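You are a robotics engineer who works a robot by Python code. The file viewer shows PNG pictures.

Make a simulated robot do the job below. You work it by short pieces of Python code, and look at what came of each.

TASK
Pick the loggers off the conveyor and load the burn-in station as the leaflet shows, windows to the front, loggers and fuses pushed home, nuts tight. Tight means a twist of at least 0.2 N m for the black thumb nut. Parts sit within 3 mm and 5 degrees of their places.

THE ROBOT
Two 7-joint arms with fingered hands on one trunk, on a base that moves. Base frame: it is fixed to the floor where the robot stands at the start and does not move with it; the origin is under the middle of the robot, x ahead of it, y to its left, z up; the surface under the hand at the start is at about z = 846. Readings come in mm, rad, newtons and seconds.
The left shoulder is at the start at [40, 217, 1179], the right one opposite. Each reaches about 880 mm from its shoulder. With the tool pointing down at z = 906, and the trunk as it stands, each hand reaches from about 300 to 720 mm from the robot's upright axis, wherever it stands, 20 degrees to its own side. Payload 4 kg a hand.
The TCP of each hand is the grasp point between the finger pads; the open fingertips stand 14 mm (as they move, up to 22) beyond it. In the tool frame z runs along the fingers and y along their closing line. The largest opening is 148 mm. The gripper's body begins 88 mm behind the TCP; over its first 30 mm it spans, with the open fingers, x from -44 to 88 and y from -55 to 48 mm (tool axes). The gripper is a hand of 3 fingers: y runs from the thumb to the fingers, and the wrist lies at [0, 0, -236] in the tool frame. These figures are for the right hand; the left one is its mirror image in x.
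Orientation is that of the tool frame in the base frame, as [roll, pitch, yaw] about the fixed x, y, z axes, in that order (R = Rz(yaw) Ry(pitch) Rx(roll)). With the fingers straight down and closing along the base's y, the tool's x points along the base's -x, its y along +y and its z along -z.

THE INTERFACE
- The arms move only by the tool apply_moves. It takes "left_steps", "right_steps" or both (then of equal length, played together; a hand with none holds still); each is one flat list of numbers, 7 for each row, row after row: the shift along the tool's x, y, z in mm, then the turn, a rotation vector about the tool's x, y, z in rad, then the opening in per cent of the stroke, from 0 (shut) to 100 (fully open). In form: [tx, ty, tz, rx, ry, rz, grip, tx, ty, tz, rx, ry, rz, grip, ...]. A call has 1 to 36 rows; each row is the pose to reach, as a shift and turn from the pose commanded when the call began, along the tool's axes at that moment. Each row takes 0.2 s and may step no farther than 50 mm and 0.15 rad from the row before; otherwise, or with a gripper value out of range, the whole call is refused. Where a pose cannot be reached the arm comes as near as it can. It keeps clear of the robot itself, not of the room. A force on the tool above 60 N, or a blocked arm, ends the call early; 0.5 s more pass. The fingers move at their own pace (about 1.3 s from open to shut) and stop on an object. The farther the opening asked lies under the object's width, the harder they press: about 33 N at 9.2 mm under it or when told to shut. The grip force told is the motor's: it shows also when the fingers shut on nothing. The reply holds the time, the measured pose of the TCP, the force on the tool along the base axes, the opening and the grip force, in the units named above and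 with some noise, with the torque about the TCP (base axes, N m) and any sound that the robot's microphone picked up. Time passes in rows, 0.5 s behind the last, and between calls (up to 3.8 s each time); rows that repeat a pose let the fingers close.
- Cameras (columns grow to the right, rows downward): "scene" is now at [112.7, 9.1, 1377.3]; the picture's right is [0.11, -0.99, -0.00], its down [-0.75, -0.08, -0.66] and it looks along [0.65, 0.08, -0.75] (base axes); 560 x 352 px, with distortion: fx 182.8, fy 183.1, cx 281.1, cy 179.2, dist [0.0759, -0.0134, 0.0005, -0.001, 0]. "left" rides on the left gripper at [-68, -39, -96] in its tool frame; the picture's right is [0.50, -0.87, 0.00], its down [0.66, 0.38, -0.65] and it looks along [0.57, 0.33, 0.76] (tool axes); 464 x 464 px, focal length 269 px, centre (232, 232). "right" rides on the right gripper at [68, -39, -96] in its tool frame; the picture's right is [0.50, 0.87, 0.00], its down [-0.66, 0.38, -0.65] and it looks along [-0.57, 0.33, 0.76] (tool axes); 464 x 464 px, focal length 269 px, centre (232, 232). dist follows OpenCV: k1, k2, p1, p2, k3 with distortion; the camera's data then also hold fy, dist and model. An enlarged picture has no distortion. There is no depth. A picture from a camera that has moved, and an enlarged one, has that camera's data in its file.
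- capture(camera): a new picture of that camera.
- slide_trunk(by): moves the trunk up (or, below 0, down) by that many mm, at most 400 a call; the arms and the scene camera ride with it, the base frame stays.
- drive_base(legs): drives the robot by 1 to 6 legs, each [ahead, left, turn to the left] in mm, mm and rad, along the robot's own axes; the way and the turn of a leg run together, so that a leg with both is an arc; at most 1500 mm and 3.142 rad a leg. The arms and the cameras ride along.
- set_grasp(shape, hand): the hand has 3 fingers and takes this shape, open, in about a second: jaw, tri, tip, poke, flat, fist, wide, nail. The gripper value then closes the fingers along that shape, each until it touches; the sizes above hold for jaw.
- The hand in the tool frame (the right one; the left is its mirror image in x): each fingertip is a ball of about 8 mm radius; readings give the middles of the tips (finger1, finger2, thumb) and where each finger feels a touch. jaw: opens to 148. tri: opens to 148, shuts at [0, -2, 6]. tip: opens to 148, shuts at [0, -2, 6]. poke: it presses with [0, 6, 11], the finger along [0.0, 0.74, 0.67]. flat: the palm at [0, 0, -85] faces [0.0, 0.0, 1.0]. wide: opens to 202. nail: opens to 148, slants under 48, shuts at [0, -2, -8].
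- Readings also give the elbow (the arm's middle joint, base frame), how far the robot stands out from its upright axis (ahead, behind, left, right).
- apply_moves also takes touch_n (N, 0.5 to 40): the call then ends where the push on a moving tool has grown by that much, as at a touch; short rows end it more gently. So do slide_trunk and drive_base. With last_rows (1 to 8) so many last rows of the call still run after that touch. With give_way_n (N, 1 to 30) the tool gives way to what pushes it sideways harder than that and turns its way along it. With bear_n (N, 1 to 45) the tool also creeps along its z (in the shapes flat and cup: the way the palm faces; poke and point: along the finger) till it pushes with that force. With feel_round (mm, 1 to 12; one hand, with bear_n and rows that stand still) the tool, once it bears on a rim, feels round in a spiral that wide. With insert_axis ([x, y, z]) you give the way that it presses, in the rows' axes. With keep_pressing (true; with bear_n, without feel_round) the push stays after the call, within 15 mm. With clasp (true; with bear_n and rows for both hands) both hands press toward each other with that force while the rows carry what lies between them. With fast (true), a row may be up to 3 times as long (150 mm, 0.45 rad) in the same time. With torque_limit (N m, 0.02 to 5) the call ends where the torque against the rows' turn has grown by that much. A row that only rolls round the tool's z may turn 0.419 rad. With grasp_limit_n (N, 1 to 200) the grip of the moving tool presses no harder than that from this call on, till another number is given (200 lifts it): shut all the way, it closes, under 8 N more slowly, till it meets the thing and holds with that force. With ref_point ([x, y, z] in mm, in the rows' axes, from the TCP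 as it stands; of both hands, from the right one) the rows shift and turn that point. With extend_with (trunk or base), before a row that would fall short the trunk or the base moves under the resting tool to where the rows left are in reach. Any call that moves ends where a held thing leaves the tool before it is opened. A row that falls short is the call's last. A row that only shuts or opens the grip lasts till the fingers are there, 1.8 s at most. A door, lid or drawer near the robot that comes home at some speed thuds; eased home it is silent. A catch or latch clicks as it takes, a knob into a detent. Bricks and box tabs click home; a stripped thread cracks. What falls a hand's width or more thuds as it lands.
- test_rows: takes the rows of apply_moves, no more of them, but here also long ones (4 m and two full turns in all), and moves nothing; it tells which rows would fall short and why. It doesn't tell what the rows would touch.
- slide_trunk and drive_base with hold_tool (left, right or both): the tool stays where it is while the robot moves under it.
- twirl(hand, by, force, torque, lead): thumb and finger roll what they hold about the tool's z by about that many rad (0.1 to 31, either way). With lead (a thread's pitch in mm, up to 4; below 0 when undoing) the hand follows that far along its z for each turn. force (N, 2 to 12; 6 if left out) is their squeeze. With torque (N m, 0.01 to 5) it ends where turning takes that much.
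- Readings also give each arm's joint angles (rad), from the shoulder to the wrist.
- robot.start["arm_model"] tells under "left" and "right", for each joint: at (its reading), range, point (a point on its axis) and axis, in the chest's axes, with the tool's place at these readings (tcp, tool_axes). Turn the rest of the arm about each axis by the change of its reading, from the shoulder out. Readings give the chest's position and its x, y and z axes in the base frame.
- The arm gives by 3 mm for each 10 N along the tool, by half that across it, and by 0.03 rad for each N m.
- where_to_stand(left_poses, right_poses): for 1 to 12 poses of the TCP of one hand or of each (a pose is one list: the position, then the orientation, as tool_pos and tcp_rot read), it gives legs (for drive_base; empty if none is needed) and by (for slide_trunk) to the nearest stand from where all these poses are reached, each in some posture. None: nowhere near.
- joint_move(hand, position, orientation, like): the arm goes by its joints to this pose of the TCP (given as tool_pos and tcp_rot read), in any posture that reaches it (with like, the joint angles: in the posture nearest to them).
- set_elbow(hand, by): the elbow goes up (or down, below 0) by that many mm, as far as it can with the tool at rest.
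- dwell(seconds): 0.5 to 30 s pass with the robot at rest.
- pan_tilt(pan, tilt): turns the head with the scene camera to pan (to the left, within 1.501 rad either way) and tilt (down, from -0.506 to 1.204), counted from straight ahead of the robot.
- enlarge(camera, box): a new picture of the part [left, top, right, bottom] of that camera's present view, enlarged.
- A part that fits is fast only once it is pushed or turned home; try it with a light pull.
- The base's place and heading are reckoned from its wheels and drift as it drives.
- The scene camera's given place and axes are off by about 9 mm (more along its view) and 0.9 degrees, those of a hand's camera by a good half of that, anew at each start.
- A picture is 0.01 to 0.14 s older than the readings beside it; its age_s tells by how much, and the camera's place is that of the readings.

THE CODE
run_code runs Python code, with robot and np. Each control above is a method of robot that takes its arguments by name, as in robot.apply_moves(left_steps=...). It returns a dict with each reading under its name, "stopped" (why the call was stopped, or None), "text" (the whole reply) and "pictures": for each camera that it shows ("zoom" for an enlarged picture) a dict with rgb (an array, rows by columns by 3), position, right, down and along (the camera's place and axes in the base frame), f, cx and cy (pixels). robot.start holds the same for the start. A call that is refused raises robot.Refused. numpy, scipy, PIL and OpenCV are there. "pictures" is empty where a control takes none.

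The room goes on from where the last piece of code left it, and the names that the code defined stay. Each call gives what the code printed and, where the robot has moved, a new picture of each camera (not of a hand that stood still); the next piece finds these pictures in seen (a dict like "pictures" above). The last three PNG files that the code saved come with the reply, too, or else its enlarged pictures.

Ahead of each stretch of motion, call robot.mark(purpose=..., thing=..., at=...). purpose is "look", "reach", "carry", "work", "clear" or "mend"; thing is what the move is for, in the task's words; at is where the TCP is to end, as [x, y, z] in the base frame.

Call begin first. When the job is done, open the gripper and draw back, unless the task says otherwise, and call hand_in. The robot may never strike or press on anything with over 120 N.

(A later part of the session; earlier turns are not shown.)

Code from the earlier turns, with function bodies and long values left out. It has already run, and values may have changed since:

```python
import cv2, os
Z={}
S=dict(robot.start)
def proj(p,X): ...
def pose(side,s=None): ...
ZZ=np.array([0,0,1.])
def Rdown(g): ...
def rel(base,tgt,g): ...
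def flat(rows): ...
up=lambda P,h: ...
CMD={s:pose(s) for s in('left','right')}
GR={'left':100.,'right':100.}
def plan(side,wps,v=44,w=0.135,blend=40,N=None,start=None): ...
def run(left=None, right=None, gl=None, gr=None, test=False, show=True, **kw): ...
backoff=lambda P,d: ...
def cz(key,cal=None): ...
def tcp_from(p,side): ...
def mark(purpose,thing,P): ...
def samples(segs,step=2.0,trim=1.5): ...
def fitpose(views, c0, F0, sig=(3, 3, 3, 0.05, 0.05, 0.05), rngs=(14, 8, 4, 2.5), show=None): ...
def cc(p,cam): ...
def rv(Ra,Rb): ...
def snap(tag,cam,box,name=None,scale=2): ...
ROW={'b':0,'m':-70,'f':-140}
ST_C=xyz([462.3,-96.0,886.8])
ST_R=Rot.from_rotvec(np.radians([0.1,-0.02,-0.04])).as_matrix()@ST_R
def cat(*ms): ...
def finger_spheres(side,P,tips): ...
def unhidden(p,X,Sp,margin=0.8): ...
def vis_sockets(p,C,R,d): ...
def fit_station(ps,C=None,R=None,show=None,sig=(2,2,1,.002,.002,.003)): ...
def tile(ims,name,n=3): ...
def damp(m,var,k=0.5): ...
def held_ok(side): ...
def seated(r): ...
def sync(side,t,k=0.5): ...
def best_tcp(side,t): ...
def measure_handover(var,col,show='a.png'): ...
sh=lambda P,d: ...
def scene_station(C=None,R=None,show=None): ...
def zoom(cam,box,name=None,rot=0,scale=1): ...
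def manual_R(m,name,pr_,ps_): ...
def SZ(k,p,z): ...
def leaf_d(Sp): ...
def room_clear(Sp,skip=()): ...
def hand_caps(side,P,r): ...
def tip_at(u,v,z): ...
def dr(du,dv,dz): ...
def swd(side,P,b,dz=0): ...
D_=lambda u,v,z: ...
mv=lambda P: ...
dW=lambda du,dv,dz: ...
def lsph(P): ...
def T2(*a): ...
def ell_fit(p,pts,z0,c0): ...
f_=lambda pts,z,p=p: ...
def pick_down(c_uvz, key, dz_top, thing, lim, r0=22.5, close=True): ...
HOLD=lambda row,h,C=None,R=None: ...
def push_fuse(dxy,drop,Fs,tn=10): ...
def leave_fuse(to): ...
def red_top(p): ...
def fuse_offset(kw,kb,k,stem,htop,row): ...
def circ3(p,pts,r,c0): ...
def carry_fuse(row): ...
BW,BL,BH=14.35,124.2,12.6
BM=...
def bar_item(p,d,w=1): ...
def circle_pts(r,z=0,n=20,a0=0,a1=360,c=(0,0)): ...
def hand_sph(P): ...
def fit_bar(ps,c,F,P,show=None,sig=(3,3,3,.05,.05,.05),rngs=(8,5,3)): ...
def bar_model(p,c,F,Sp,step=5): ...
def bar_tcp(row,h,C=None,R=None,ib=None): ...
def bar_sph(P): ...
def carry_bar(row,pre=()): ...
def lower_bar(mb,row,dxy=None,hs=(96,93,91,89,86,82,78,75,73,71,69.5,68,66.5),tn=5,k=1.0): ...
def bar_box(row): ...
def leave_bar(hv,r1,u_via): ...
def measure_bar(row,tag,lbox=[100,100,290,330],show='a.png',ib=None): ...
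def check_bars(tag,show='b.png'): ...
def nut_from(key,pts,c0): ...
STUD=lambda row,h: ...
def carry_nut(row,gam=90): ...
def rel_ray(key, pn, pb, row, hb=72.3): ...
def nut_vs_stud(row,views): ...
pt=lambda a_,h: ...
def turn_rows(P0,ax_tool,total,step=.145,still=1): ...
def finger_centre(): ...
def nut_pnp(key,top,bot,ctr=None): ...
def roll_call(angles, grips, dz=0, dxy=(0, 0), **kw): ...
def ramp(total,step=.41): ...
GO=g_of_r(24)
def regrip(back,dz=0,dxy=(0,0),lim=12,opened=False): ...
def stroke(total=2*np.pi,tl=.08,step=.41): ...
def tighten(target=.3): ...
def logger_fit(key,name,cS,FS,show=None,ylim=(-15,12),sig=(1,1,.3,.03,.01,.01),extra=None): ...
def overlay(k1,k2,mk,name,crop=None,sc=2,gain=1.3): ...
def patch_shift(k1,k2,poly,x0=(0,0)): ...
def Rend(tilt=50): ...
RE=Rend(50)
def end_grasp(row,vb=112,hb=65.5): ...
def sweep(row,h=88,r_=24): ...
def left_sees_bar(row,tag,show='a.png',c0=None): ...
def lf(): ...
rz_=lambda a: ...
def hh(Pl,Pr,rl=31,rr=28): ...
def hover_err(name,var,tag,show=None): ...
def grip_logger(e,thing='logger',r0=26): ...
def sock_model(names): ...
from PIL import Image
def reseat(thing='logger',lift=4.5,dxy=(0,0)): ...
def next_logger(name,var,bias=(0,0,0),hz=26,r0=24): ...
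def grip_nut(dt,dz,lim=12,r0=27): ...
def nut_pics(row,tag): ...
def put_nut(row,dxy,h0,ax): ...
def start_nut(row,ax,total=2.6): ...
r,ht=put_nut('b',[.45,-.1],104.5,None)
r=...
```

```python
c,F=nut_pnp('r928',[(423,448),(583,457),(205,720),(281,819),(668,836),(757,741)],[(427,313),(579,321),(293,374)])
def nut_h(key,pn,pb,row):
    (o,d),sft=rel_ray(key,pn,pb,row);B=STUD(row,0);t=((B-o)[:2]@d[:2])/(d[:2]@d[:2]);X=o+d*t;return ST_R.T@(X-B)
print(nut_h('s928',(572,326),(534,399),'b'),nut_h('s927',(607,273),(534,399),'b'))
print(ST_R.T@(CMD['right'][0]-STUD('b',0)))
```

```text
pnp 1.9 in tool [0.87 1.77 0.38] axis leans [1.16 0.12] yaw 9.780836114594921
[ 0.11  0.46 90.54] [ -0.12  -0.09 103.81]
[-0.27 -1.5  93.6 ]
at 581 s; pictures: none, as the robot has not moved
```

```python
mark('work','black thumb nut',(STUD('b',89),None))
r=regrip(2*np.pi,dz=.6,dxy=(.5,1.0))
if not r['stopped']: r=stroke(2*np.pi)
if not r['stopped']: r=regrip(2*np.pi,dz=1.)
if not r['stopped']: r=stroke(2*np.pi)
nut_pics('b','929')
```

```text
t 585.8 None | pos [-0.15 -0.1  91.7 ] gam -76.8 F [0.7, -1.0, -0.8] T [-0.03, 0.0, 0.02] gf 8.4 tips [[16.6, 9.2, 5.3], [-16.0, 10.1, 5.3], [0.4, -17.6, 4.7]] room [6.283, -0.175] 
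t 589.8 None | pos [-0.17 -0.   91.2 ] gam -76.8 F [-0.8, -0.9, -0.4] T [-0.04, 0.0, 0.05] gf 8.5 tips [[16.6, 9.2, 5.3], [-16.2, 9.5, 5.7], [0.1, -17.6, 5.7]] room [0.175, -6.283] 
t 595.1 None | pos [-0.24 -0.13 88.  ] gam -76.7 F [-0.6, -0.7, -0.1] T [0.01, 0.0, 0.0] gf 12.4 tips [[14.5, 9.6, 6.2], [-15.6, 8.1, 5.8], [0.0, -17.2, 4.6]] room [6.283, -0.175] 
t 599.6 None | pos [-0.03 -0.18 87.7 ] gam -76.6 F [-0.7, 1.1, -0.2] T [0.02, 0.01, 0.02] gf 7.7 tips [[16.1, 9.6, 5.8], [-15.7, 9.3, 6.1], [-0.4, -18.2, 5.9]] room [0.175, -6.283]
at 600 s; pictures: scene, right, b.png, a.png, c.png
```

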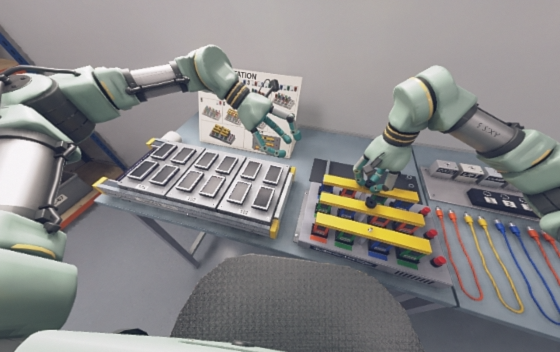

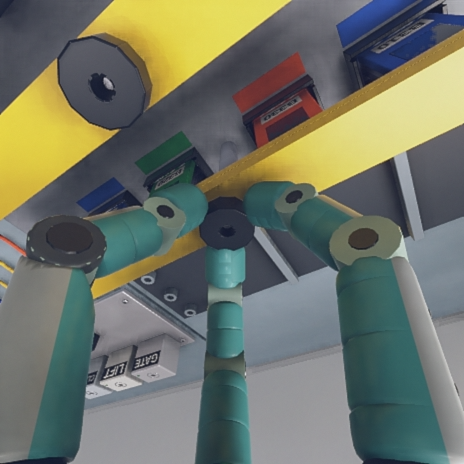

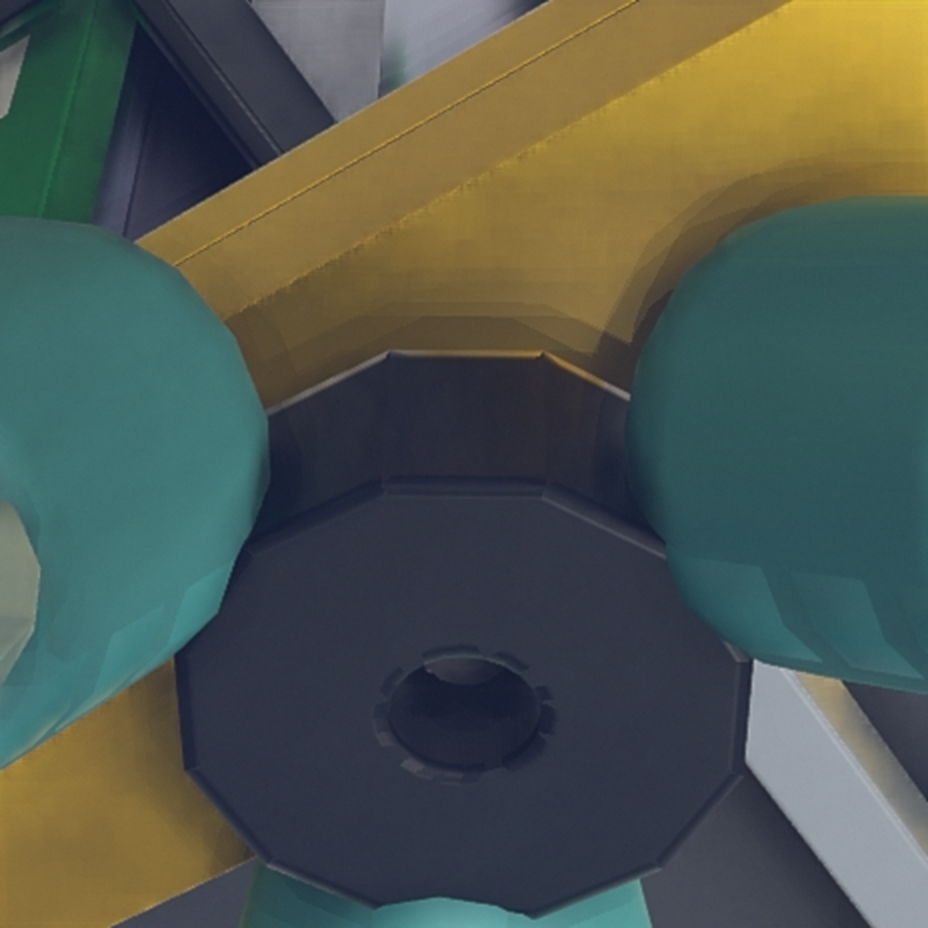

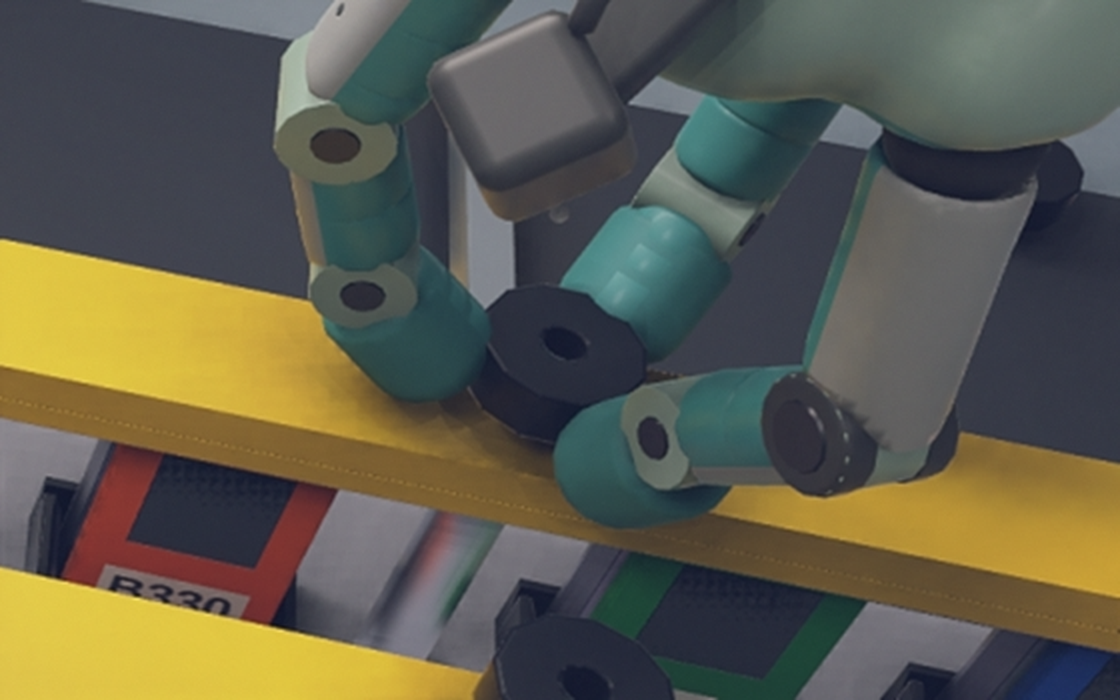

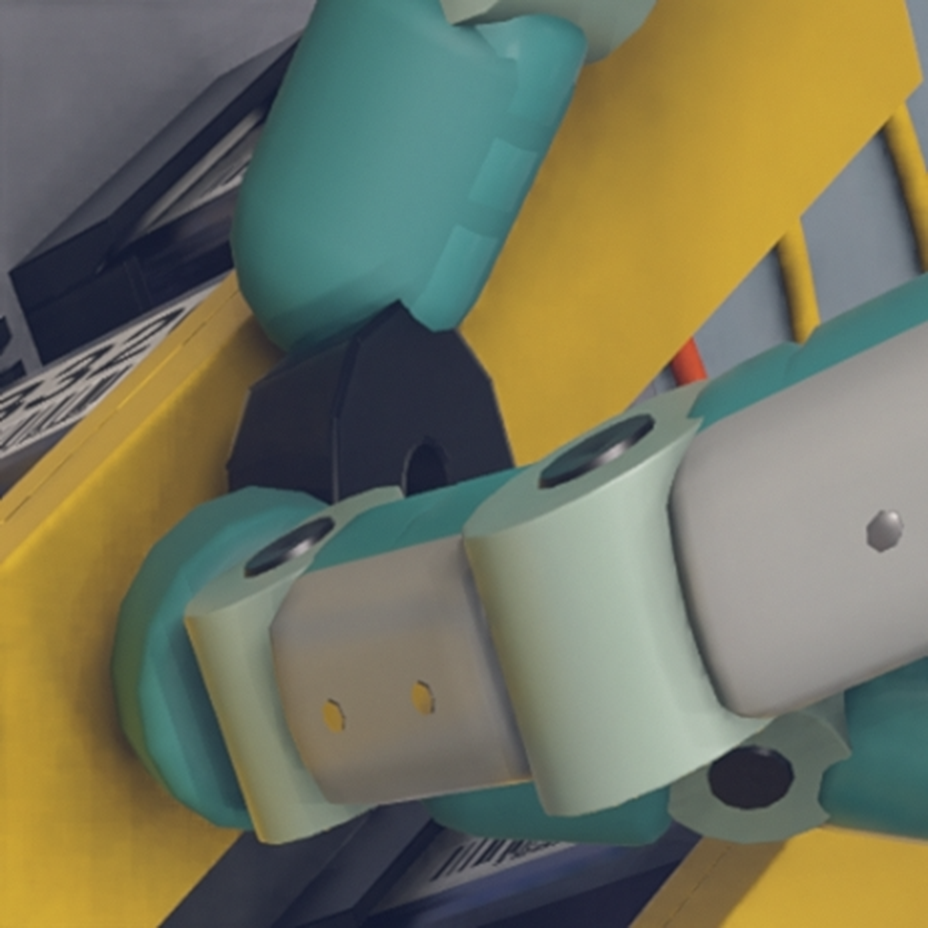

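```python
c,F=nut_pnp('r929',[(384,488),(545,489),(186,769),(263,863),(662,868),(745,769)],[(389,351),(543,352)])
print(nut_h('s929',(565,343),(536,408),'b'))
def left_rows(targets,n,g,v=25,blend=20):
    PL=CMD['left'];Lp=plan('left',targets,v=v,blend=blend);Lp=Lp+[Lp[-1]]*(n-len(Lp));assert len(Lp)==n,len(Lp)
    g=list(g) if hasattr(g,'__len__') else [g];g+=[g[-1]]*(n-len(g))
    return flat([rel(PL,p,x) for p,x in zip(Lp,g)]),Lp,g
lh=backoff(end_grasp('b'),32);lh=(lh[0]+ST_R@[.9,2.5,.6],lh[1])
n=len(ramp(2*np.pi))+2
ls,Lp,gl=left_rows([lh],n,GR['left'],v=16)
print(robot.test_rows(left_steps=ls)['text'][:60],[room_clear(hand_caps('left',P,31)) for P in Lp[:10]])
print(min(hh(lh,(STUD('b',88),Rdown(g_)),31,24) for g_ in range(0,360,10)))
```

```text
pnp 2.0 in tool [ 0.23  1.04 -1.96] axis leans [1.14 0.05] yaw 12.521802931397486
[ 0.32  1.02 88.21]
every row is in reach
left fingertips at the last pose, as n [('nests', 97), ('nests', 92), ('nests', 88), ('nests', 85), ('barb', 83), ('barb', 69), ('barb', 54), ('barb', 40), ('barb', 26), ('barb', 18)]
22.0
at 600 s; pictures: scene
```

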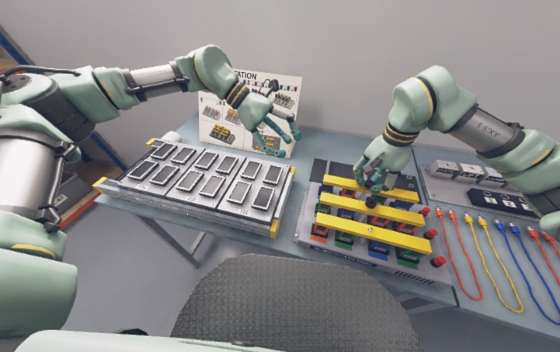

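```python
A=[0.]+ramp(-2*np.pi);A+=[A[-1]];n=len(A)
ls,Lp,gl=left_rows([lh],n,GR['left'],v=16)
mark('work','black thumb nut',(STUD('b',88),None))
r=roll_call(A,[GO]*(n-1)+[0],dz=0,grasp_limit_n=12,left_steps=ls)
if not r['stopped']:
    CMD['left']=Lp[-1];r=stroke(2*np.pi)
cB,FB,PtL=left_sees_bar('b','930','a.png')
snap('r930','right',[182,162,272,252],'b.png',2)
print(pose('left')[0]-CMD['left'][0])
```

```text
t 605.1 None | pos [-0.1 -0.3 89.3] gam -76.8 F [0.5, 0.4, 0.1] T [-0.02, 0.02, 0.02] gf 8.3 tips [[16.1, 9.6, 5.8], [-15.3, 9.7, 4.9], [0.4, -18.4, 5.5]] room [6.283, -0.175] 
t 609.1 None | pos [ 0.96  0.81 89.6 ] gam -76.8 F [-0.2, -0.2, -0.2] T [-0.01, -0.03, 0.03] gf 8.2 tips [[14.9, 8.6, 6.2], [-15.8, 8.9, 5.7], [-0.6, -17.4, 4.6]] room [0.175, -6.283] 
bar [ 2.81  7.73 74.49] [-0.14 -0.15  0.14] (0.1, 107, 117) tips from the end [[25.4, 8.8, 12.5], [-27.9, 10.3, 12.5], [-0.6, -21.6, 47.3]]
[-0.26  0.84  0.53]
at 609 s; pictures: scene, left, a.png, b.png
```

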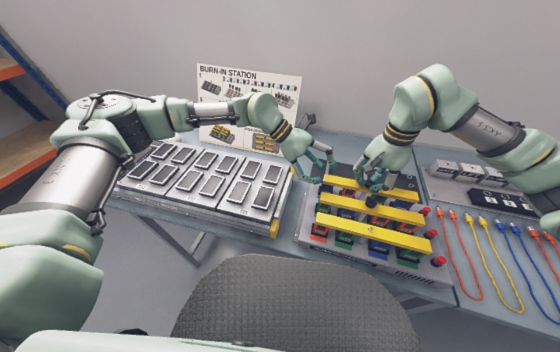

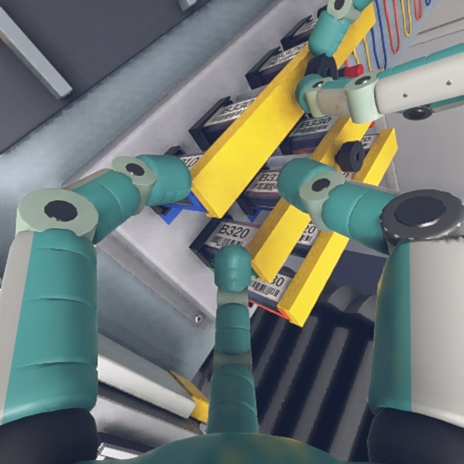

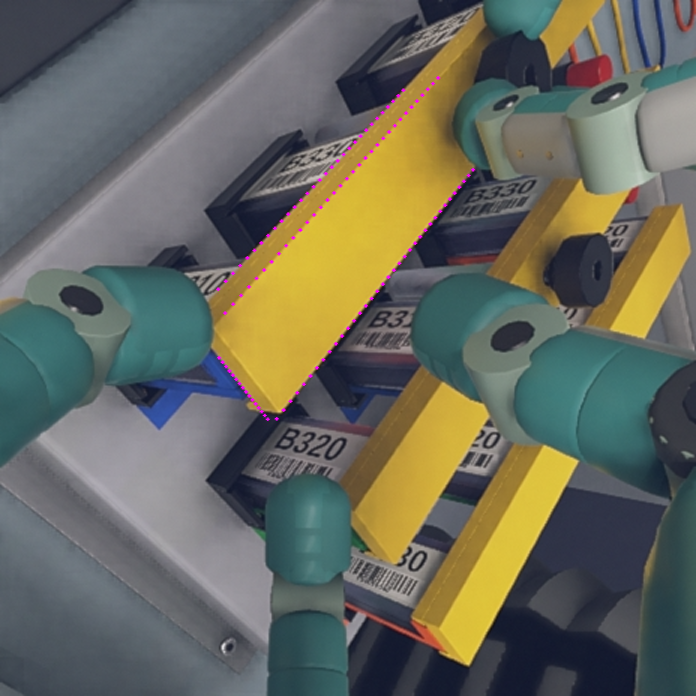

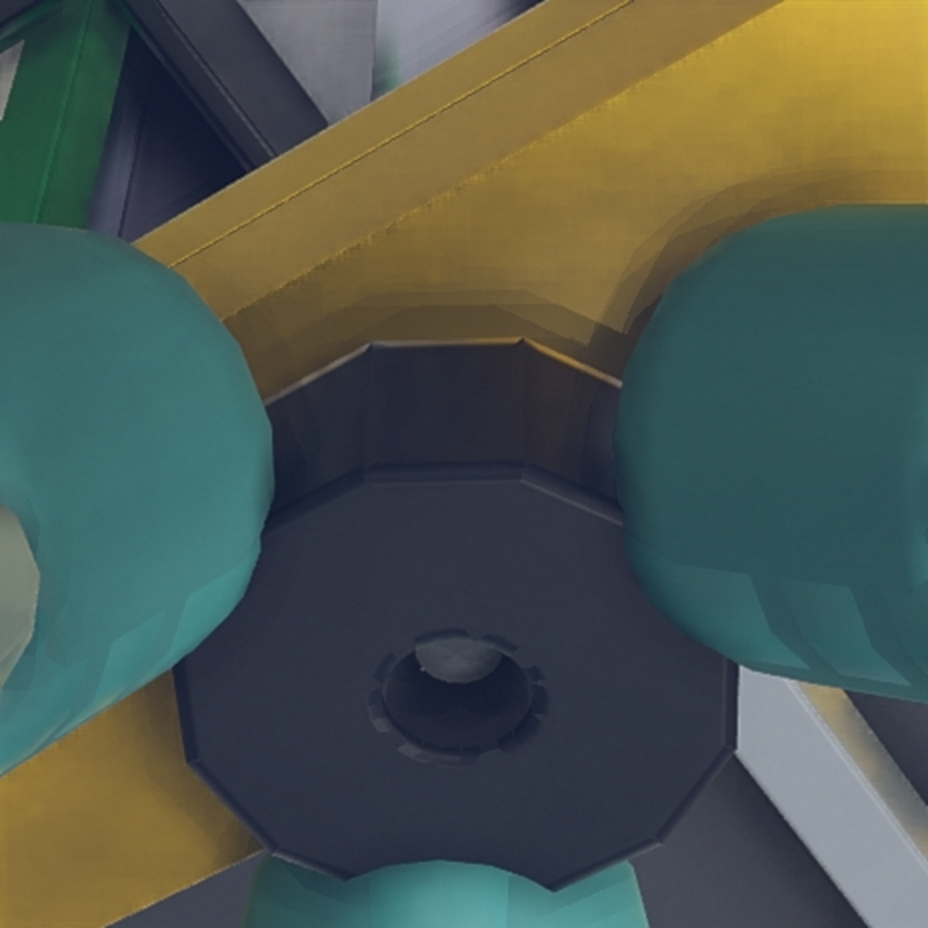

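```python
r=regrip(2*np.pi,dz=0)
A=list(np.cumsum([.2]+[.41]*9+[.3,.25]+[.2]*9));A=[a for a in A if a<6.29];print(len(A),A[-1])
if not r['stopped']: r=roll_call(A,[0]*len(A),torque_limit=.07)
snap('r931','right',[182,162,272,252],'b.png',2)
snap('l931','left',[150,140,270,260],'c.png',2)
```

```text
t 615.0 None | pos [ 0.31  0.53 89.3 ] gam -76.7 F [1.2, -0.4, -0.2] T [0.0, -0.04, -0.03] gf 8.2 tips [[16.6, 9.9, 5.8], [-15.8, 8.9, 5.7], [-0.9, -17.2, 6.0]] room [6.283, -0.175] 
21 6.240000000000002
t 618.4 stopped in row 15 (right hand): the torque grew by the amount asked; the commanded pose is now the measured one | pos [ 1.37 -1.15 89.3 ] gam 15.8 F [-0.7, -2.3, -0.3] T [-0.02, -0.05, 0.05] gf 12.2 tips [[13.9, 7.4, 6.5], [-15.8, 8.9, 5.7], [-0.3, -16.6, 5.3]] room [1.745, -4.887]
at 618 s; pictures: scene, right, b.png, c.png
```

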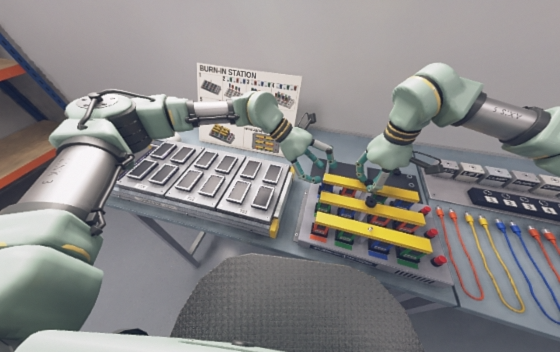

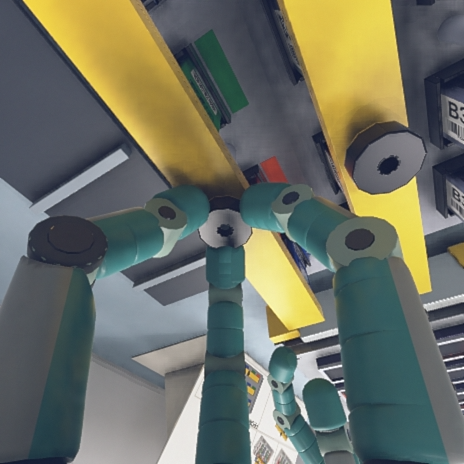

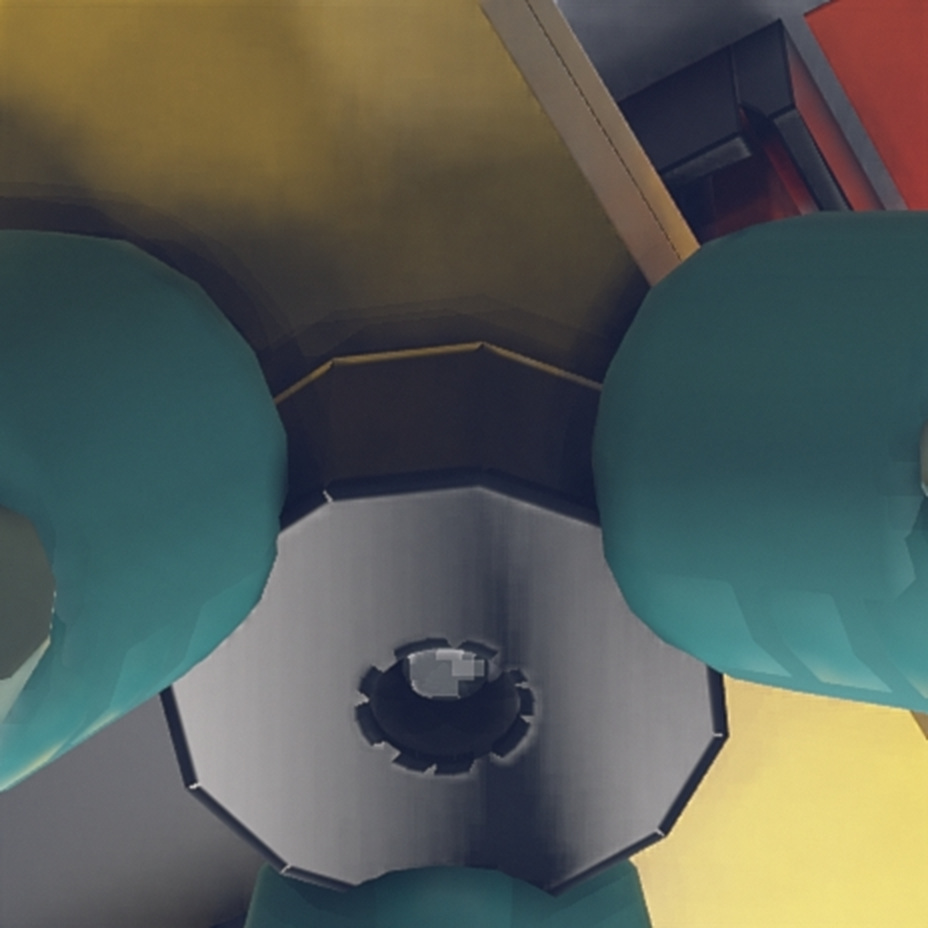

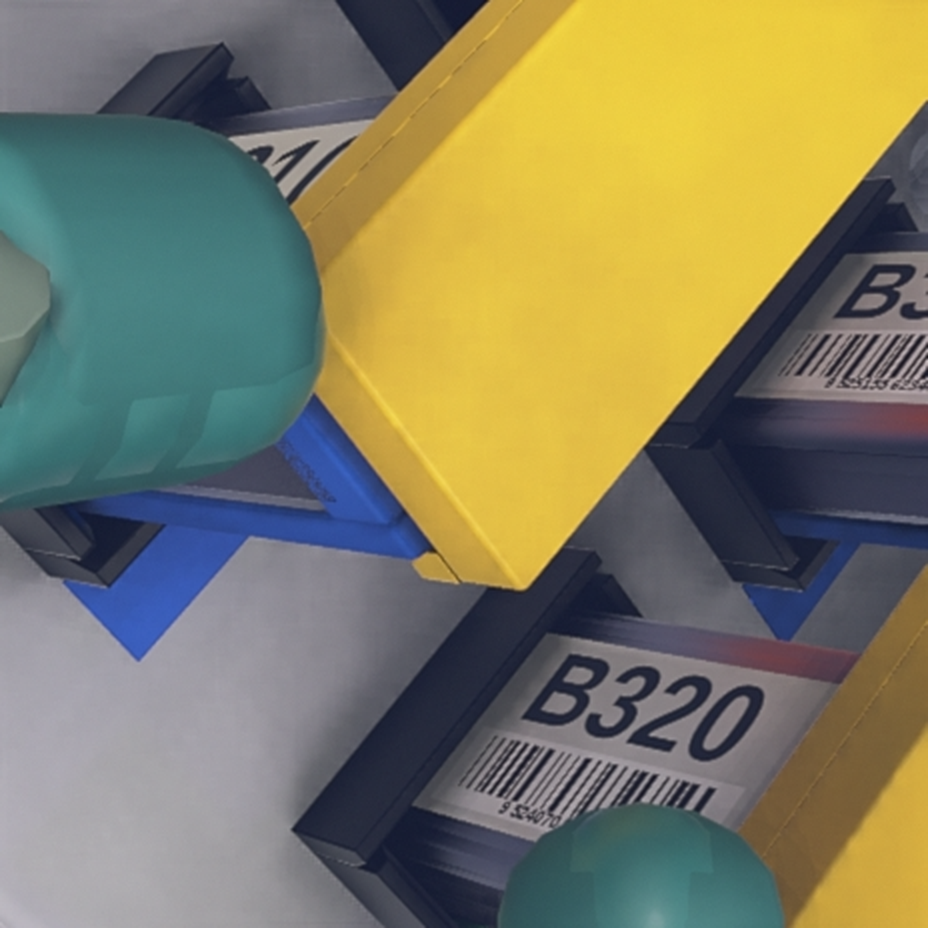

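```python
def crop(key,cx,cy,half,out=400):
    im=Z[key]['rgb'];M=np.array([[out/(2*half),0,-(cx/2-half)*out/(2*half)],[0,out/(2*half),-(cy/2-half)*out/(2*half)]]);o=cv2.warpAffine(im,M,(out,out),flags=cv2.INTER_CUBIC).astype(float)
    return np.clip((o/ max(60,np.percentile(o,99)))**.7*255,0,255).astype(np.uint8)
ims=[crop('r902',417,441,27),crop('r929',464,713,60),crop('r930',458,697,60),crop('r931',445,706,60)]
Image.fromarray(np.hstack(ims)).save('a.png')
uv=proj(cc(robot.capture(camera='scene')['pictures']['scene'],'s'),STUD('b',88))[0];snap('s931','scene',[int(uv[0])-20,int(uv[1])-20,int(uv[0])+20,int(uv[1])+20],'b.png',2)
snap('l932','left',[280,30,370,120],'c.png',2)
```

```text
at 618 s; pictures: a.png, b.png, c.png
```

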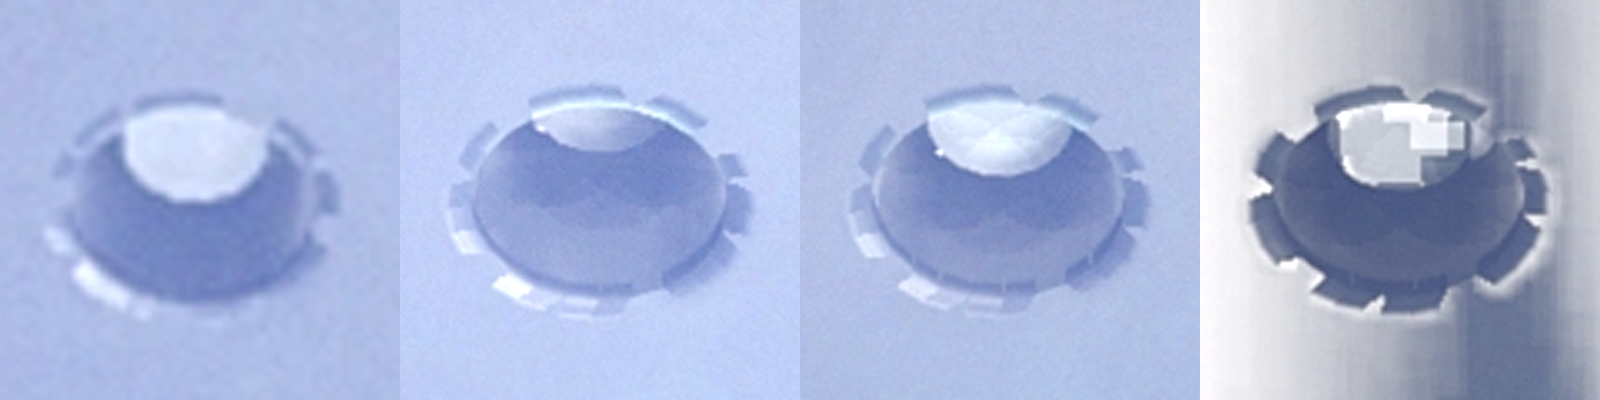

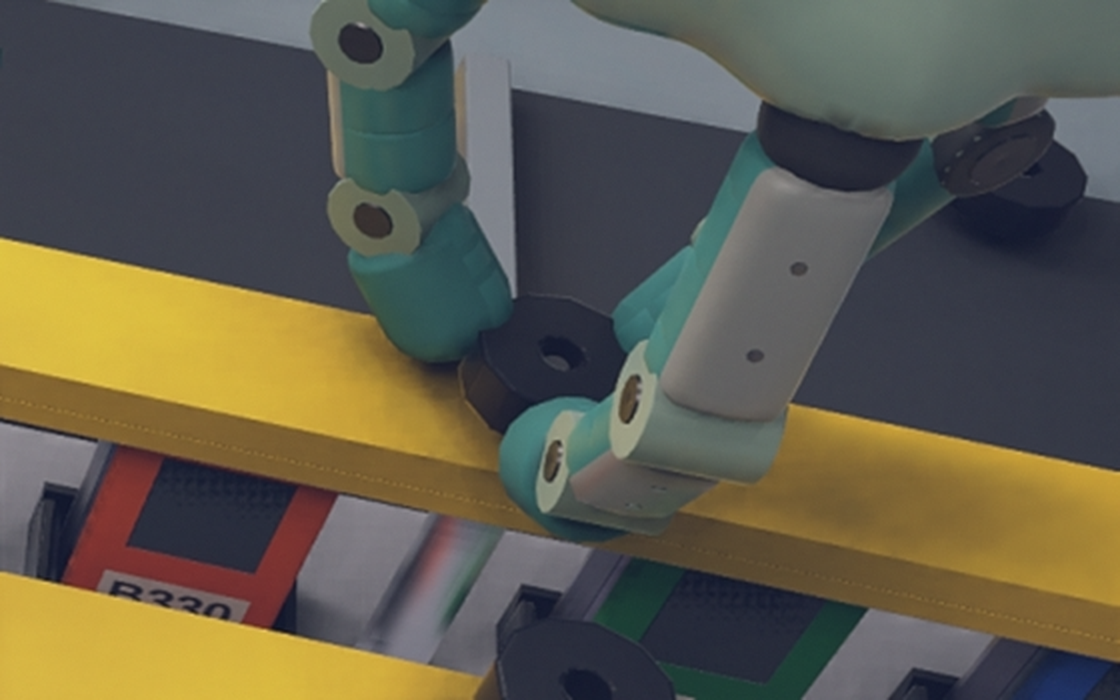

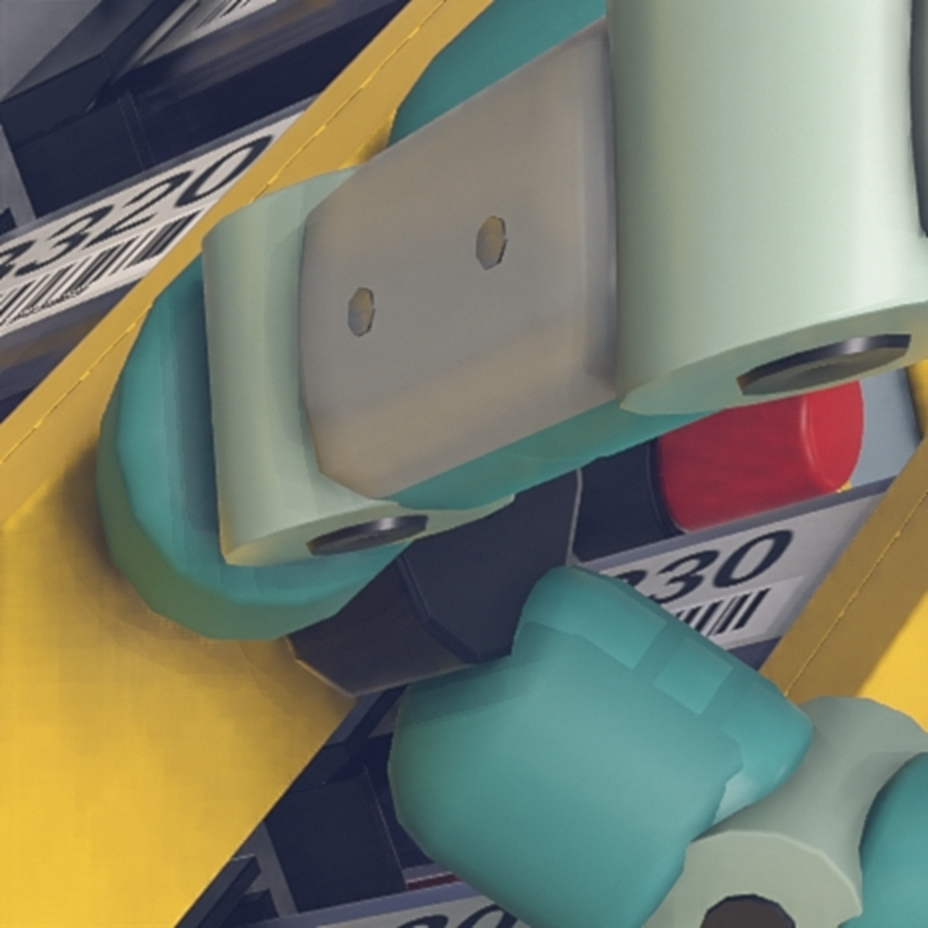

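```python
A=list(np.arange(1,14)*.12)
r=roll_call(A,[0]*len(A),torque_limit=.09)
snap('r933','right',[182,162,272,252],'b.png',2)
snap('l933','left',[150,140,270,260],'c.png',2)
poly_bar=np.array([(330,480),(470,330),(620,480),(520,610),(440,590)])/2
print(patch_shift('l931','l933',np.array([(400,430),(440,380),(600,470),(540,600),(470,590)])/2),patch_shift('l931','l933',np.array([(300,820),(480,600),(800,680),(700,790),(380,860)])/2))
```

```text
t 619.6 stopped in row 4 (right hand): the torque grew by the amount asked; the commanded pose is now the measured one | pos [ 1.18 -1.2  89.1 ] gam 5.7 F [-1.3, -0.8, 0.7] T [0.0, -0.05, 0.14] gf 12.2 tips [[13.9, 7.4, 6.5], [-16.4, 10.1, 5.4], [0.0, -15.5, 6.0]] room [1.571, -5.061] 
(array([ 1.71, -0.95]), np.float64(0.004)) (array([ 1.18, -0.68]), np.float64(0.005))
at 620 s; pictures: scene, right, b.png, c.png
```

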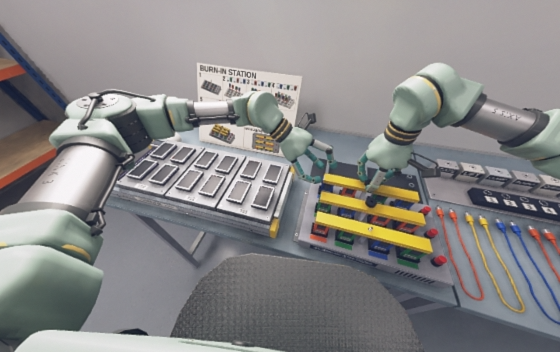

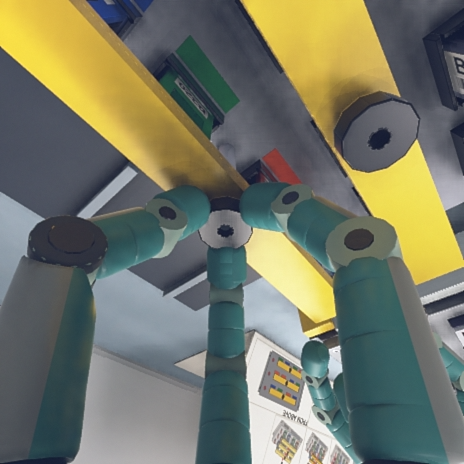

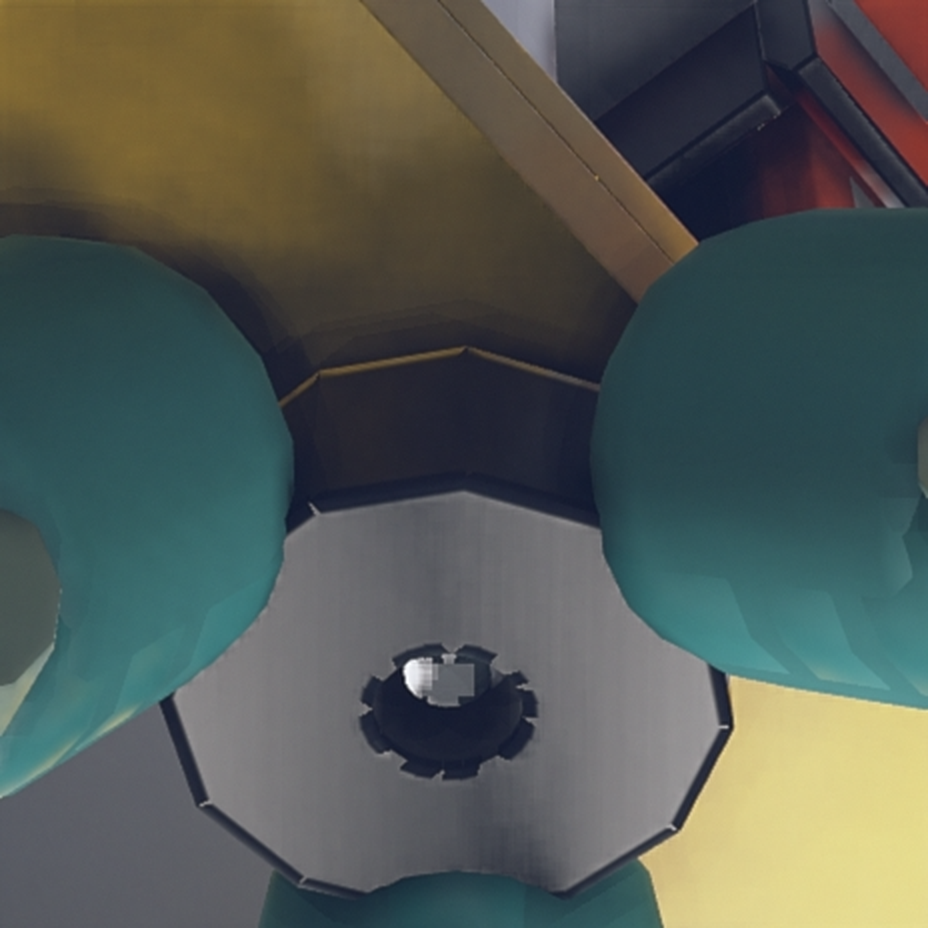

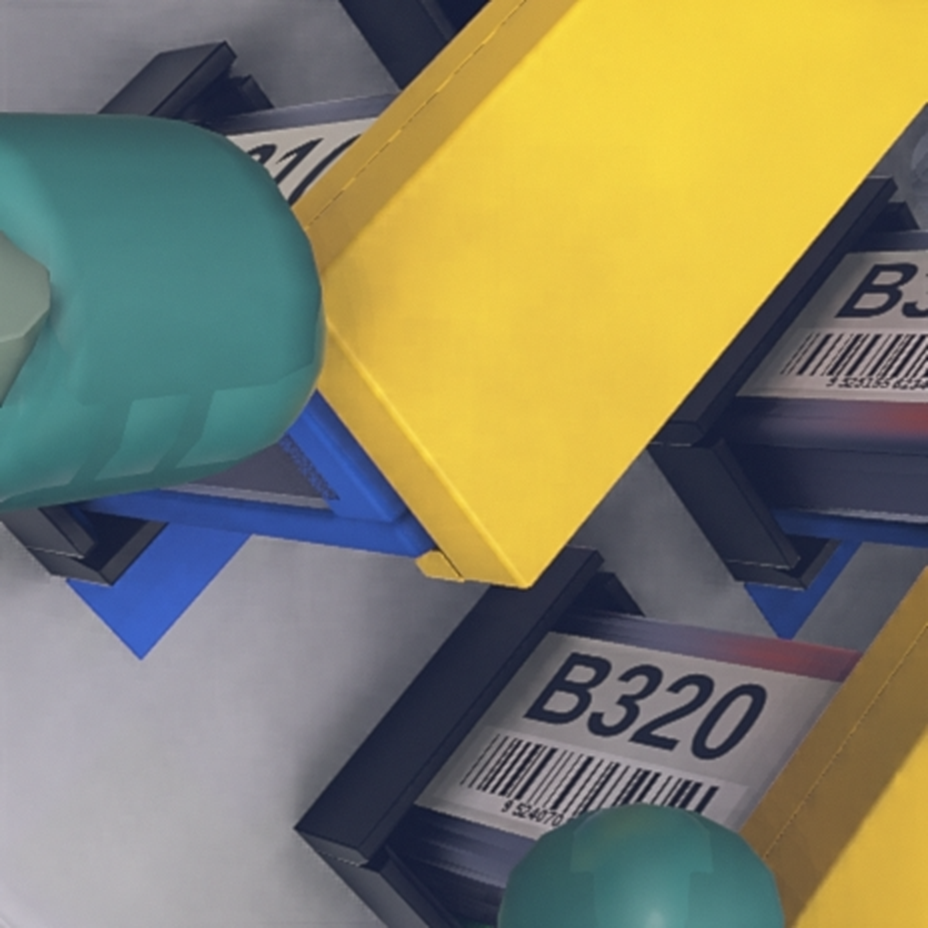

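```python
print(BM,BW,BL,BH)
def left_sees_end(row,tag,show='a.png',off=(.9,2.5,.6),box=(100,60,380,340)):
    snap('l'+tag,'left',list(box));snap('l'+tag+'z','left',[150,130,290,270]);p,pz=cz('l'+tag),cz('l'+tag+'z');Pt=tcp_from(Z['l'+tag],'left')
    Sp=np.r_[finger_spheres('left',Pt,S['left_fingertips']),hand_caps('left',Pt,np.mean(np.linalg.norm(np.array(S['left_fingertips'])[:,:2],axis=1)))[:36],hand_sph(pose('right'))]
    def mdl(p,c,F):
        P,Tn=cat(samples([((BW-.2,BL,-.2),(BW-.2,25,-.2)),((-BW+.2,BL,-.2),(-BW+.2,25,-.2)),((BW,BL,-BH),(BW,25,-BH))],3,2),samples([((BW,BL-.2,-.2),(-BW,BL-.2,-.2)),((BW-4,BL,-7.9),(-BW+4,BL,-7.9))],1.5,2))
        ok=unhidden(p,c+P@F.T,Sp,1.5);uv=proj(p,c+P@F.T);ok&=(uv.min(1)>5)&(uv.max(1)<458);return P[ok],Tn[ok]
    best=None
    for dx in(0,1.5,-1.5):
        for dy in(0,2,-2):
            c,F=STUD(row,72.3)+ST_R@(np.array(off)+[dx,dy,0]),ST_R
            for rg in((8,5),(3,2)): c,F,q=fitpose([(p,mdl(p,c,F)),(pz,mdl(pz,c,F))],c,F,sig=(2,2,2,.003,.003,.01),rngs=rg)
            if best is None or q[1]/q[2]>best[2][1]/best[2][2]: best=(c,F,q)
    c,F,q=best;c,F,q=fitpose([(p,mdl(p,c,F)),(pz,mdl(pz,c,F))],c,F,sig=(2,2,2,.003,.003,.01),rngs=(2.5,2),show=show)
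    end=c+F@[0,BL,0];g=end_grasp(row);want=ST_R.T@(g[0]-(ST_C+ST_R@[ROW[row],BL,72.3]));have=ST_R.T@(Pt[0]-end)
    print('bar',ST_R.T@(c-STUD(row,0)),rv(F,ST_R),q,'to go',want-have,'by reading',ST_R.T@(g[0]-pose('left')[0]),'tool rot err',rv(Pt[1],RE));return want-have
eL=left_sees_end('b','934')
```

```text
{'fl': (14.35, 124.2, 0), 'nl': (-14.35, 124.2, 0), 'fr': (14.35, -124.2, 0), 'nr': (-14.35, -124.2, 0), 'h': (0, 0, 0), 'nlb': (-14.35, 124.2, -12.6), 'flb': (14.35, 124.2, -12.6), 'nrb': (-14.35, -124.2, -12.6), 'frb': (14.35, -124.2, -12.6)} 14.35 124.2 12.6
bar [ 3.1   5.62 76.6 ] [-0.96  0.61 -0.07] (0.2, 178, 191) to go [  2.9  -22.31 -20.96] by reading [ -0.14 -27.69 -21.9 ] tool rot err [-0.01  0.15 -0.22]
at 620 s; pictures: a.png
```

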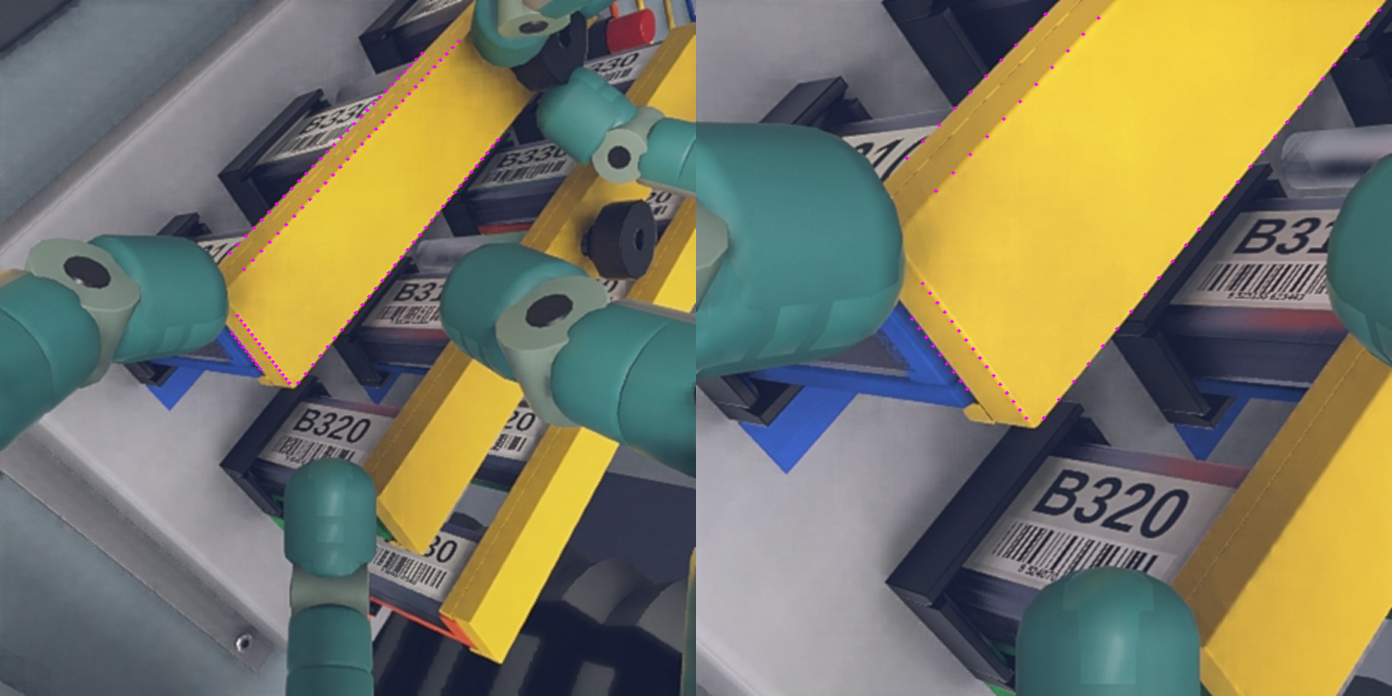

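```python
def left_end(row,tag,show=None):
    snap('l'+tag,'left',[100,40,400,340]);snap('l'+tag+'z','left',[150,130,290,270]);p,pz=cz('l'+tag),cz('l'+tag+'z');Pt=tcp_from(Z['l'+tag],'left')
    cL,FL,qs=fit_station([p,pz],ST_C+ST_R@[.9,2.5,.6],sig=(2,2,1.5,.001,.001,.002))
    Sp=np.r_[finger_spheres('left',Pt,S['left_fingertips']),hand_caps('left',Pt,np.mean(np.linalg.norm(np.array(S['left_fingertips'])[:,:2],axis=1)))[:36],hand_sph(pose('right'))]
    def mdl(p,c,F):
        P,Tn=cat(samples([((BW-.2,BL,-.2),(BW-.2,25,-.2)),((-BW+.2,BL,-.2),(-BW+.2,25,-.2)),((BW,BL,-BH),(BW,25,-BH))],3,2),samples([((BW,BL-.2,-.2),(-BW,BL-.2,-.2)),((BW-4,BL,-7.9),(-BW+4,BL,-7.9))],1.5,2))
        ok=unhidden(p,c+P@F.T,Sp,1.5);uv=proj(p,c+P@F.T);ok&=(uv.min(1)>5)&(uv.max(1)<458);return P[ok],Tn[ok]
    best=None
    for dx in(0,1.5,-1.5):
        for dy in(0,2,-2):
            c,F=cL+FL@[ROW[row]+dx,dy,72.3],FL
            for rg in((8,5),(3,2)): c,F,q=fitpose([(p,mdl(p,c,F)),(pz,mdl(pz,c,F))],c,F,sig=(2,2,.02,.0005,.0005,.01),rngs=rg,show=show if(dx,dy)==(0,0) else None)
            if best is None or q[1]/q[2]>best[2][1]/best[2][2]: best=(c,F,q)
    c,F,q=best;end=c+F@[0,BL,0];g=end_grasp(row);want=ST_R.T@(g[0]-(ST_C+ST_R@[ROW[row],BL,72.3]));have=ST_R.T@(Pt[0]-end)
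    print('station',ST_R.T@(cL-ST_C),rv(FL,ST_R),qs,'bar on station',FL.T@(c-cL)-[ROW[row],0,0],rv(F,FL),q,'\n to go',want-have,'by reading',ST_R.T@(g[0]-pose('left')[0]),'tool rot err',rv(Pt[1],RE));return want-have
eL=left_end('b','935','a.png')
```

```text
station [ 0.62  4.13 -0.37] [0.04 0.09 0.06] (0.11, 119, 120) bar on station [-0.14  2.68 72.3 ] [ 1.97 -0.5  -1.79] (0.3, 166, 189) 
 to go [  4.   -21.26 -18.84] by reading [ -0.14 -27.69 -21.9 ] tool rot err [-0.01  0.15 -0.22]
at 620 s; pictures: a.png
```

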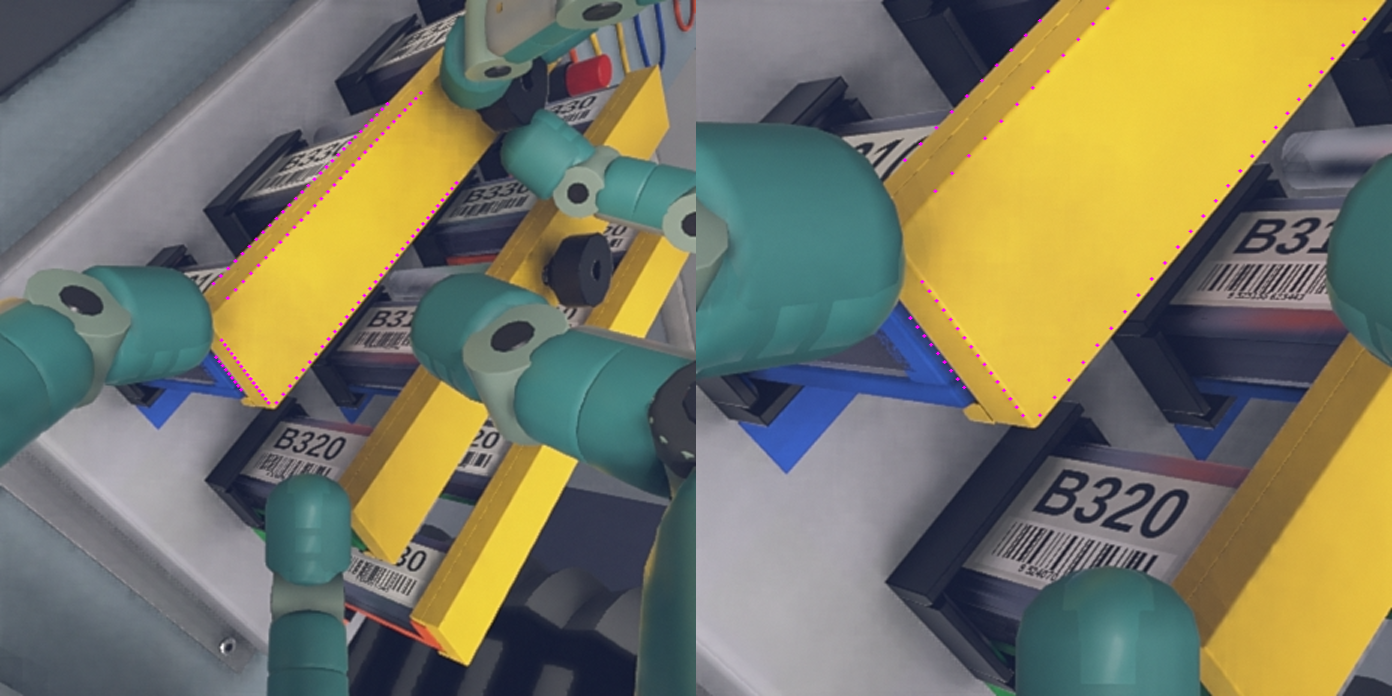

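```python
PL=CMD['left'];dL=ST_R@np.array([.6,-24.,-21.5]);gL=(PL[0]+dL,PL[1])
mark('reach','yellow bar',gL)
r=run([(PL[0]+dL*s_,PL[1]) for s_ in(.25,.6,.88,1)],None,GR['left'],None,touch_n=4);print(r.get('heard'),ST_R.T@(pose('left')[0]-end_grasp('b')[0]))
p_=cc(robot.capture(camera='right')['pictures']['right'],'r');uv=proj(p_,ST_C+ST_R@[0,112,70])[0];print(uv)
snap('r936','right',[int(uv[0])-50,int(uv[1])-50,int(uv[0])+50,int(uv[1])+50],'b.png',2)
uv=proj(cc(robot.capture(camera='scene')['pictures']['scene'],'s'),ST_C+ST_R@[0,112,70])[0];snap('s936','scene',[int(uv[0])-20,int(uv[1])-20,int(uv[0])+20,int(uv[1])+20],'a.png',2)
snap('l936','left',[150,150,310,310],'c.png',2)
```

```text
t 621.4 stopped: None
  left [ 450.6 -106.5  966.2] err [-0.84 -1.23  0.58] [-0.02  0.3  -0.31] F [-0.2, 0.4, 0.1] T [-0.03, -0.03, 0.01] op 46.6 gf 0.0 tips [[-26.4, 14.9, 5.1], [26.9, 15.7, 4.2], [-0.5, -31.4, 6.3]]
  + right_touch : [[9.1, 6.6, 5.5], [-11.5, 6.6, 6.0], [-1.2, -11.4, 5.0]]
  + left joints allow a turn about the tool's z of : [1.92, -5.236]
None [1.   1.61 0.25]
[326.43 304.85]
at 621 s; pictures: scene, left, b.png, a.png, c.png
```

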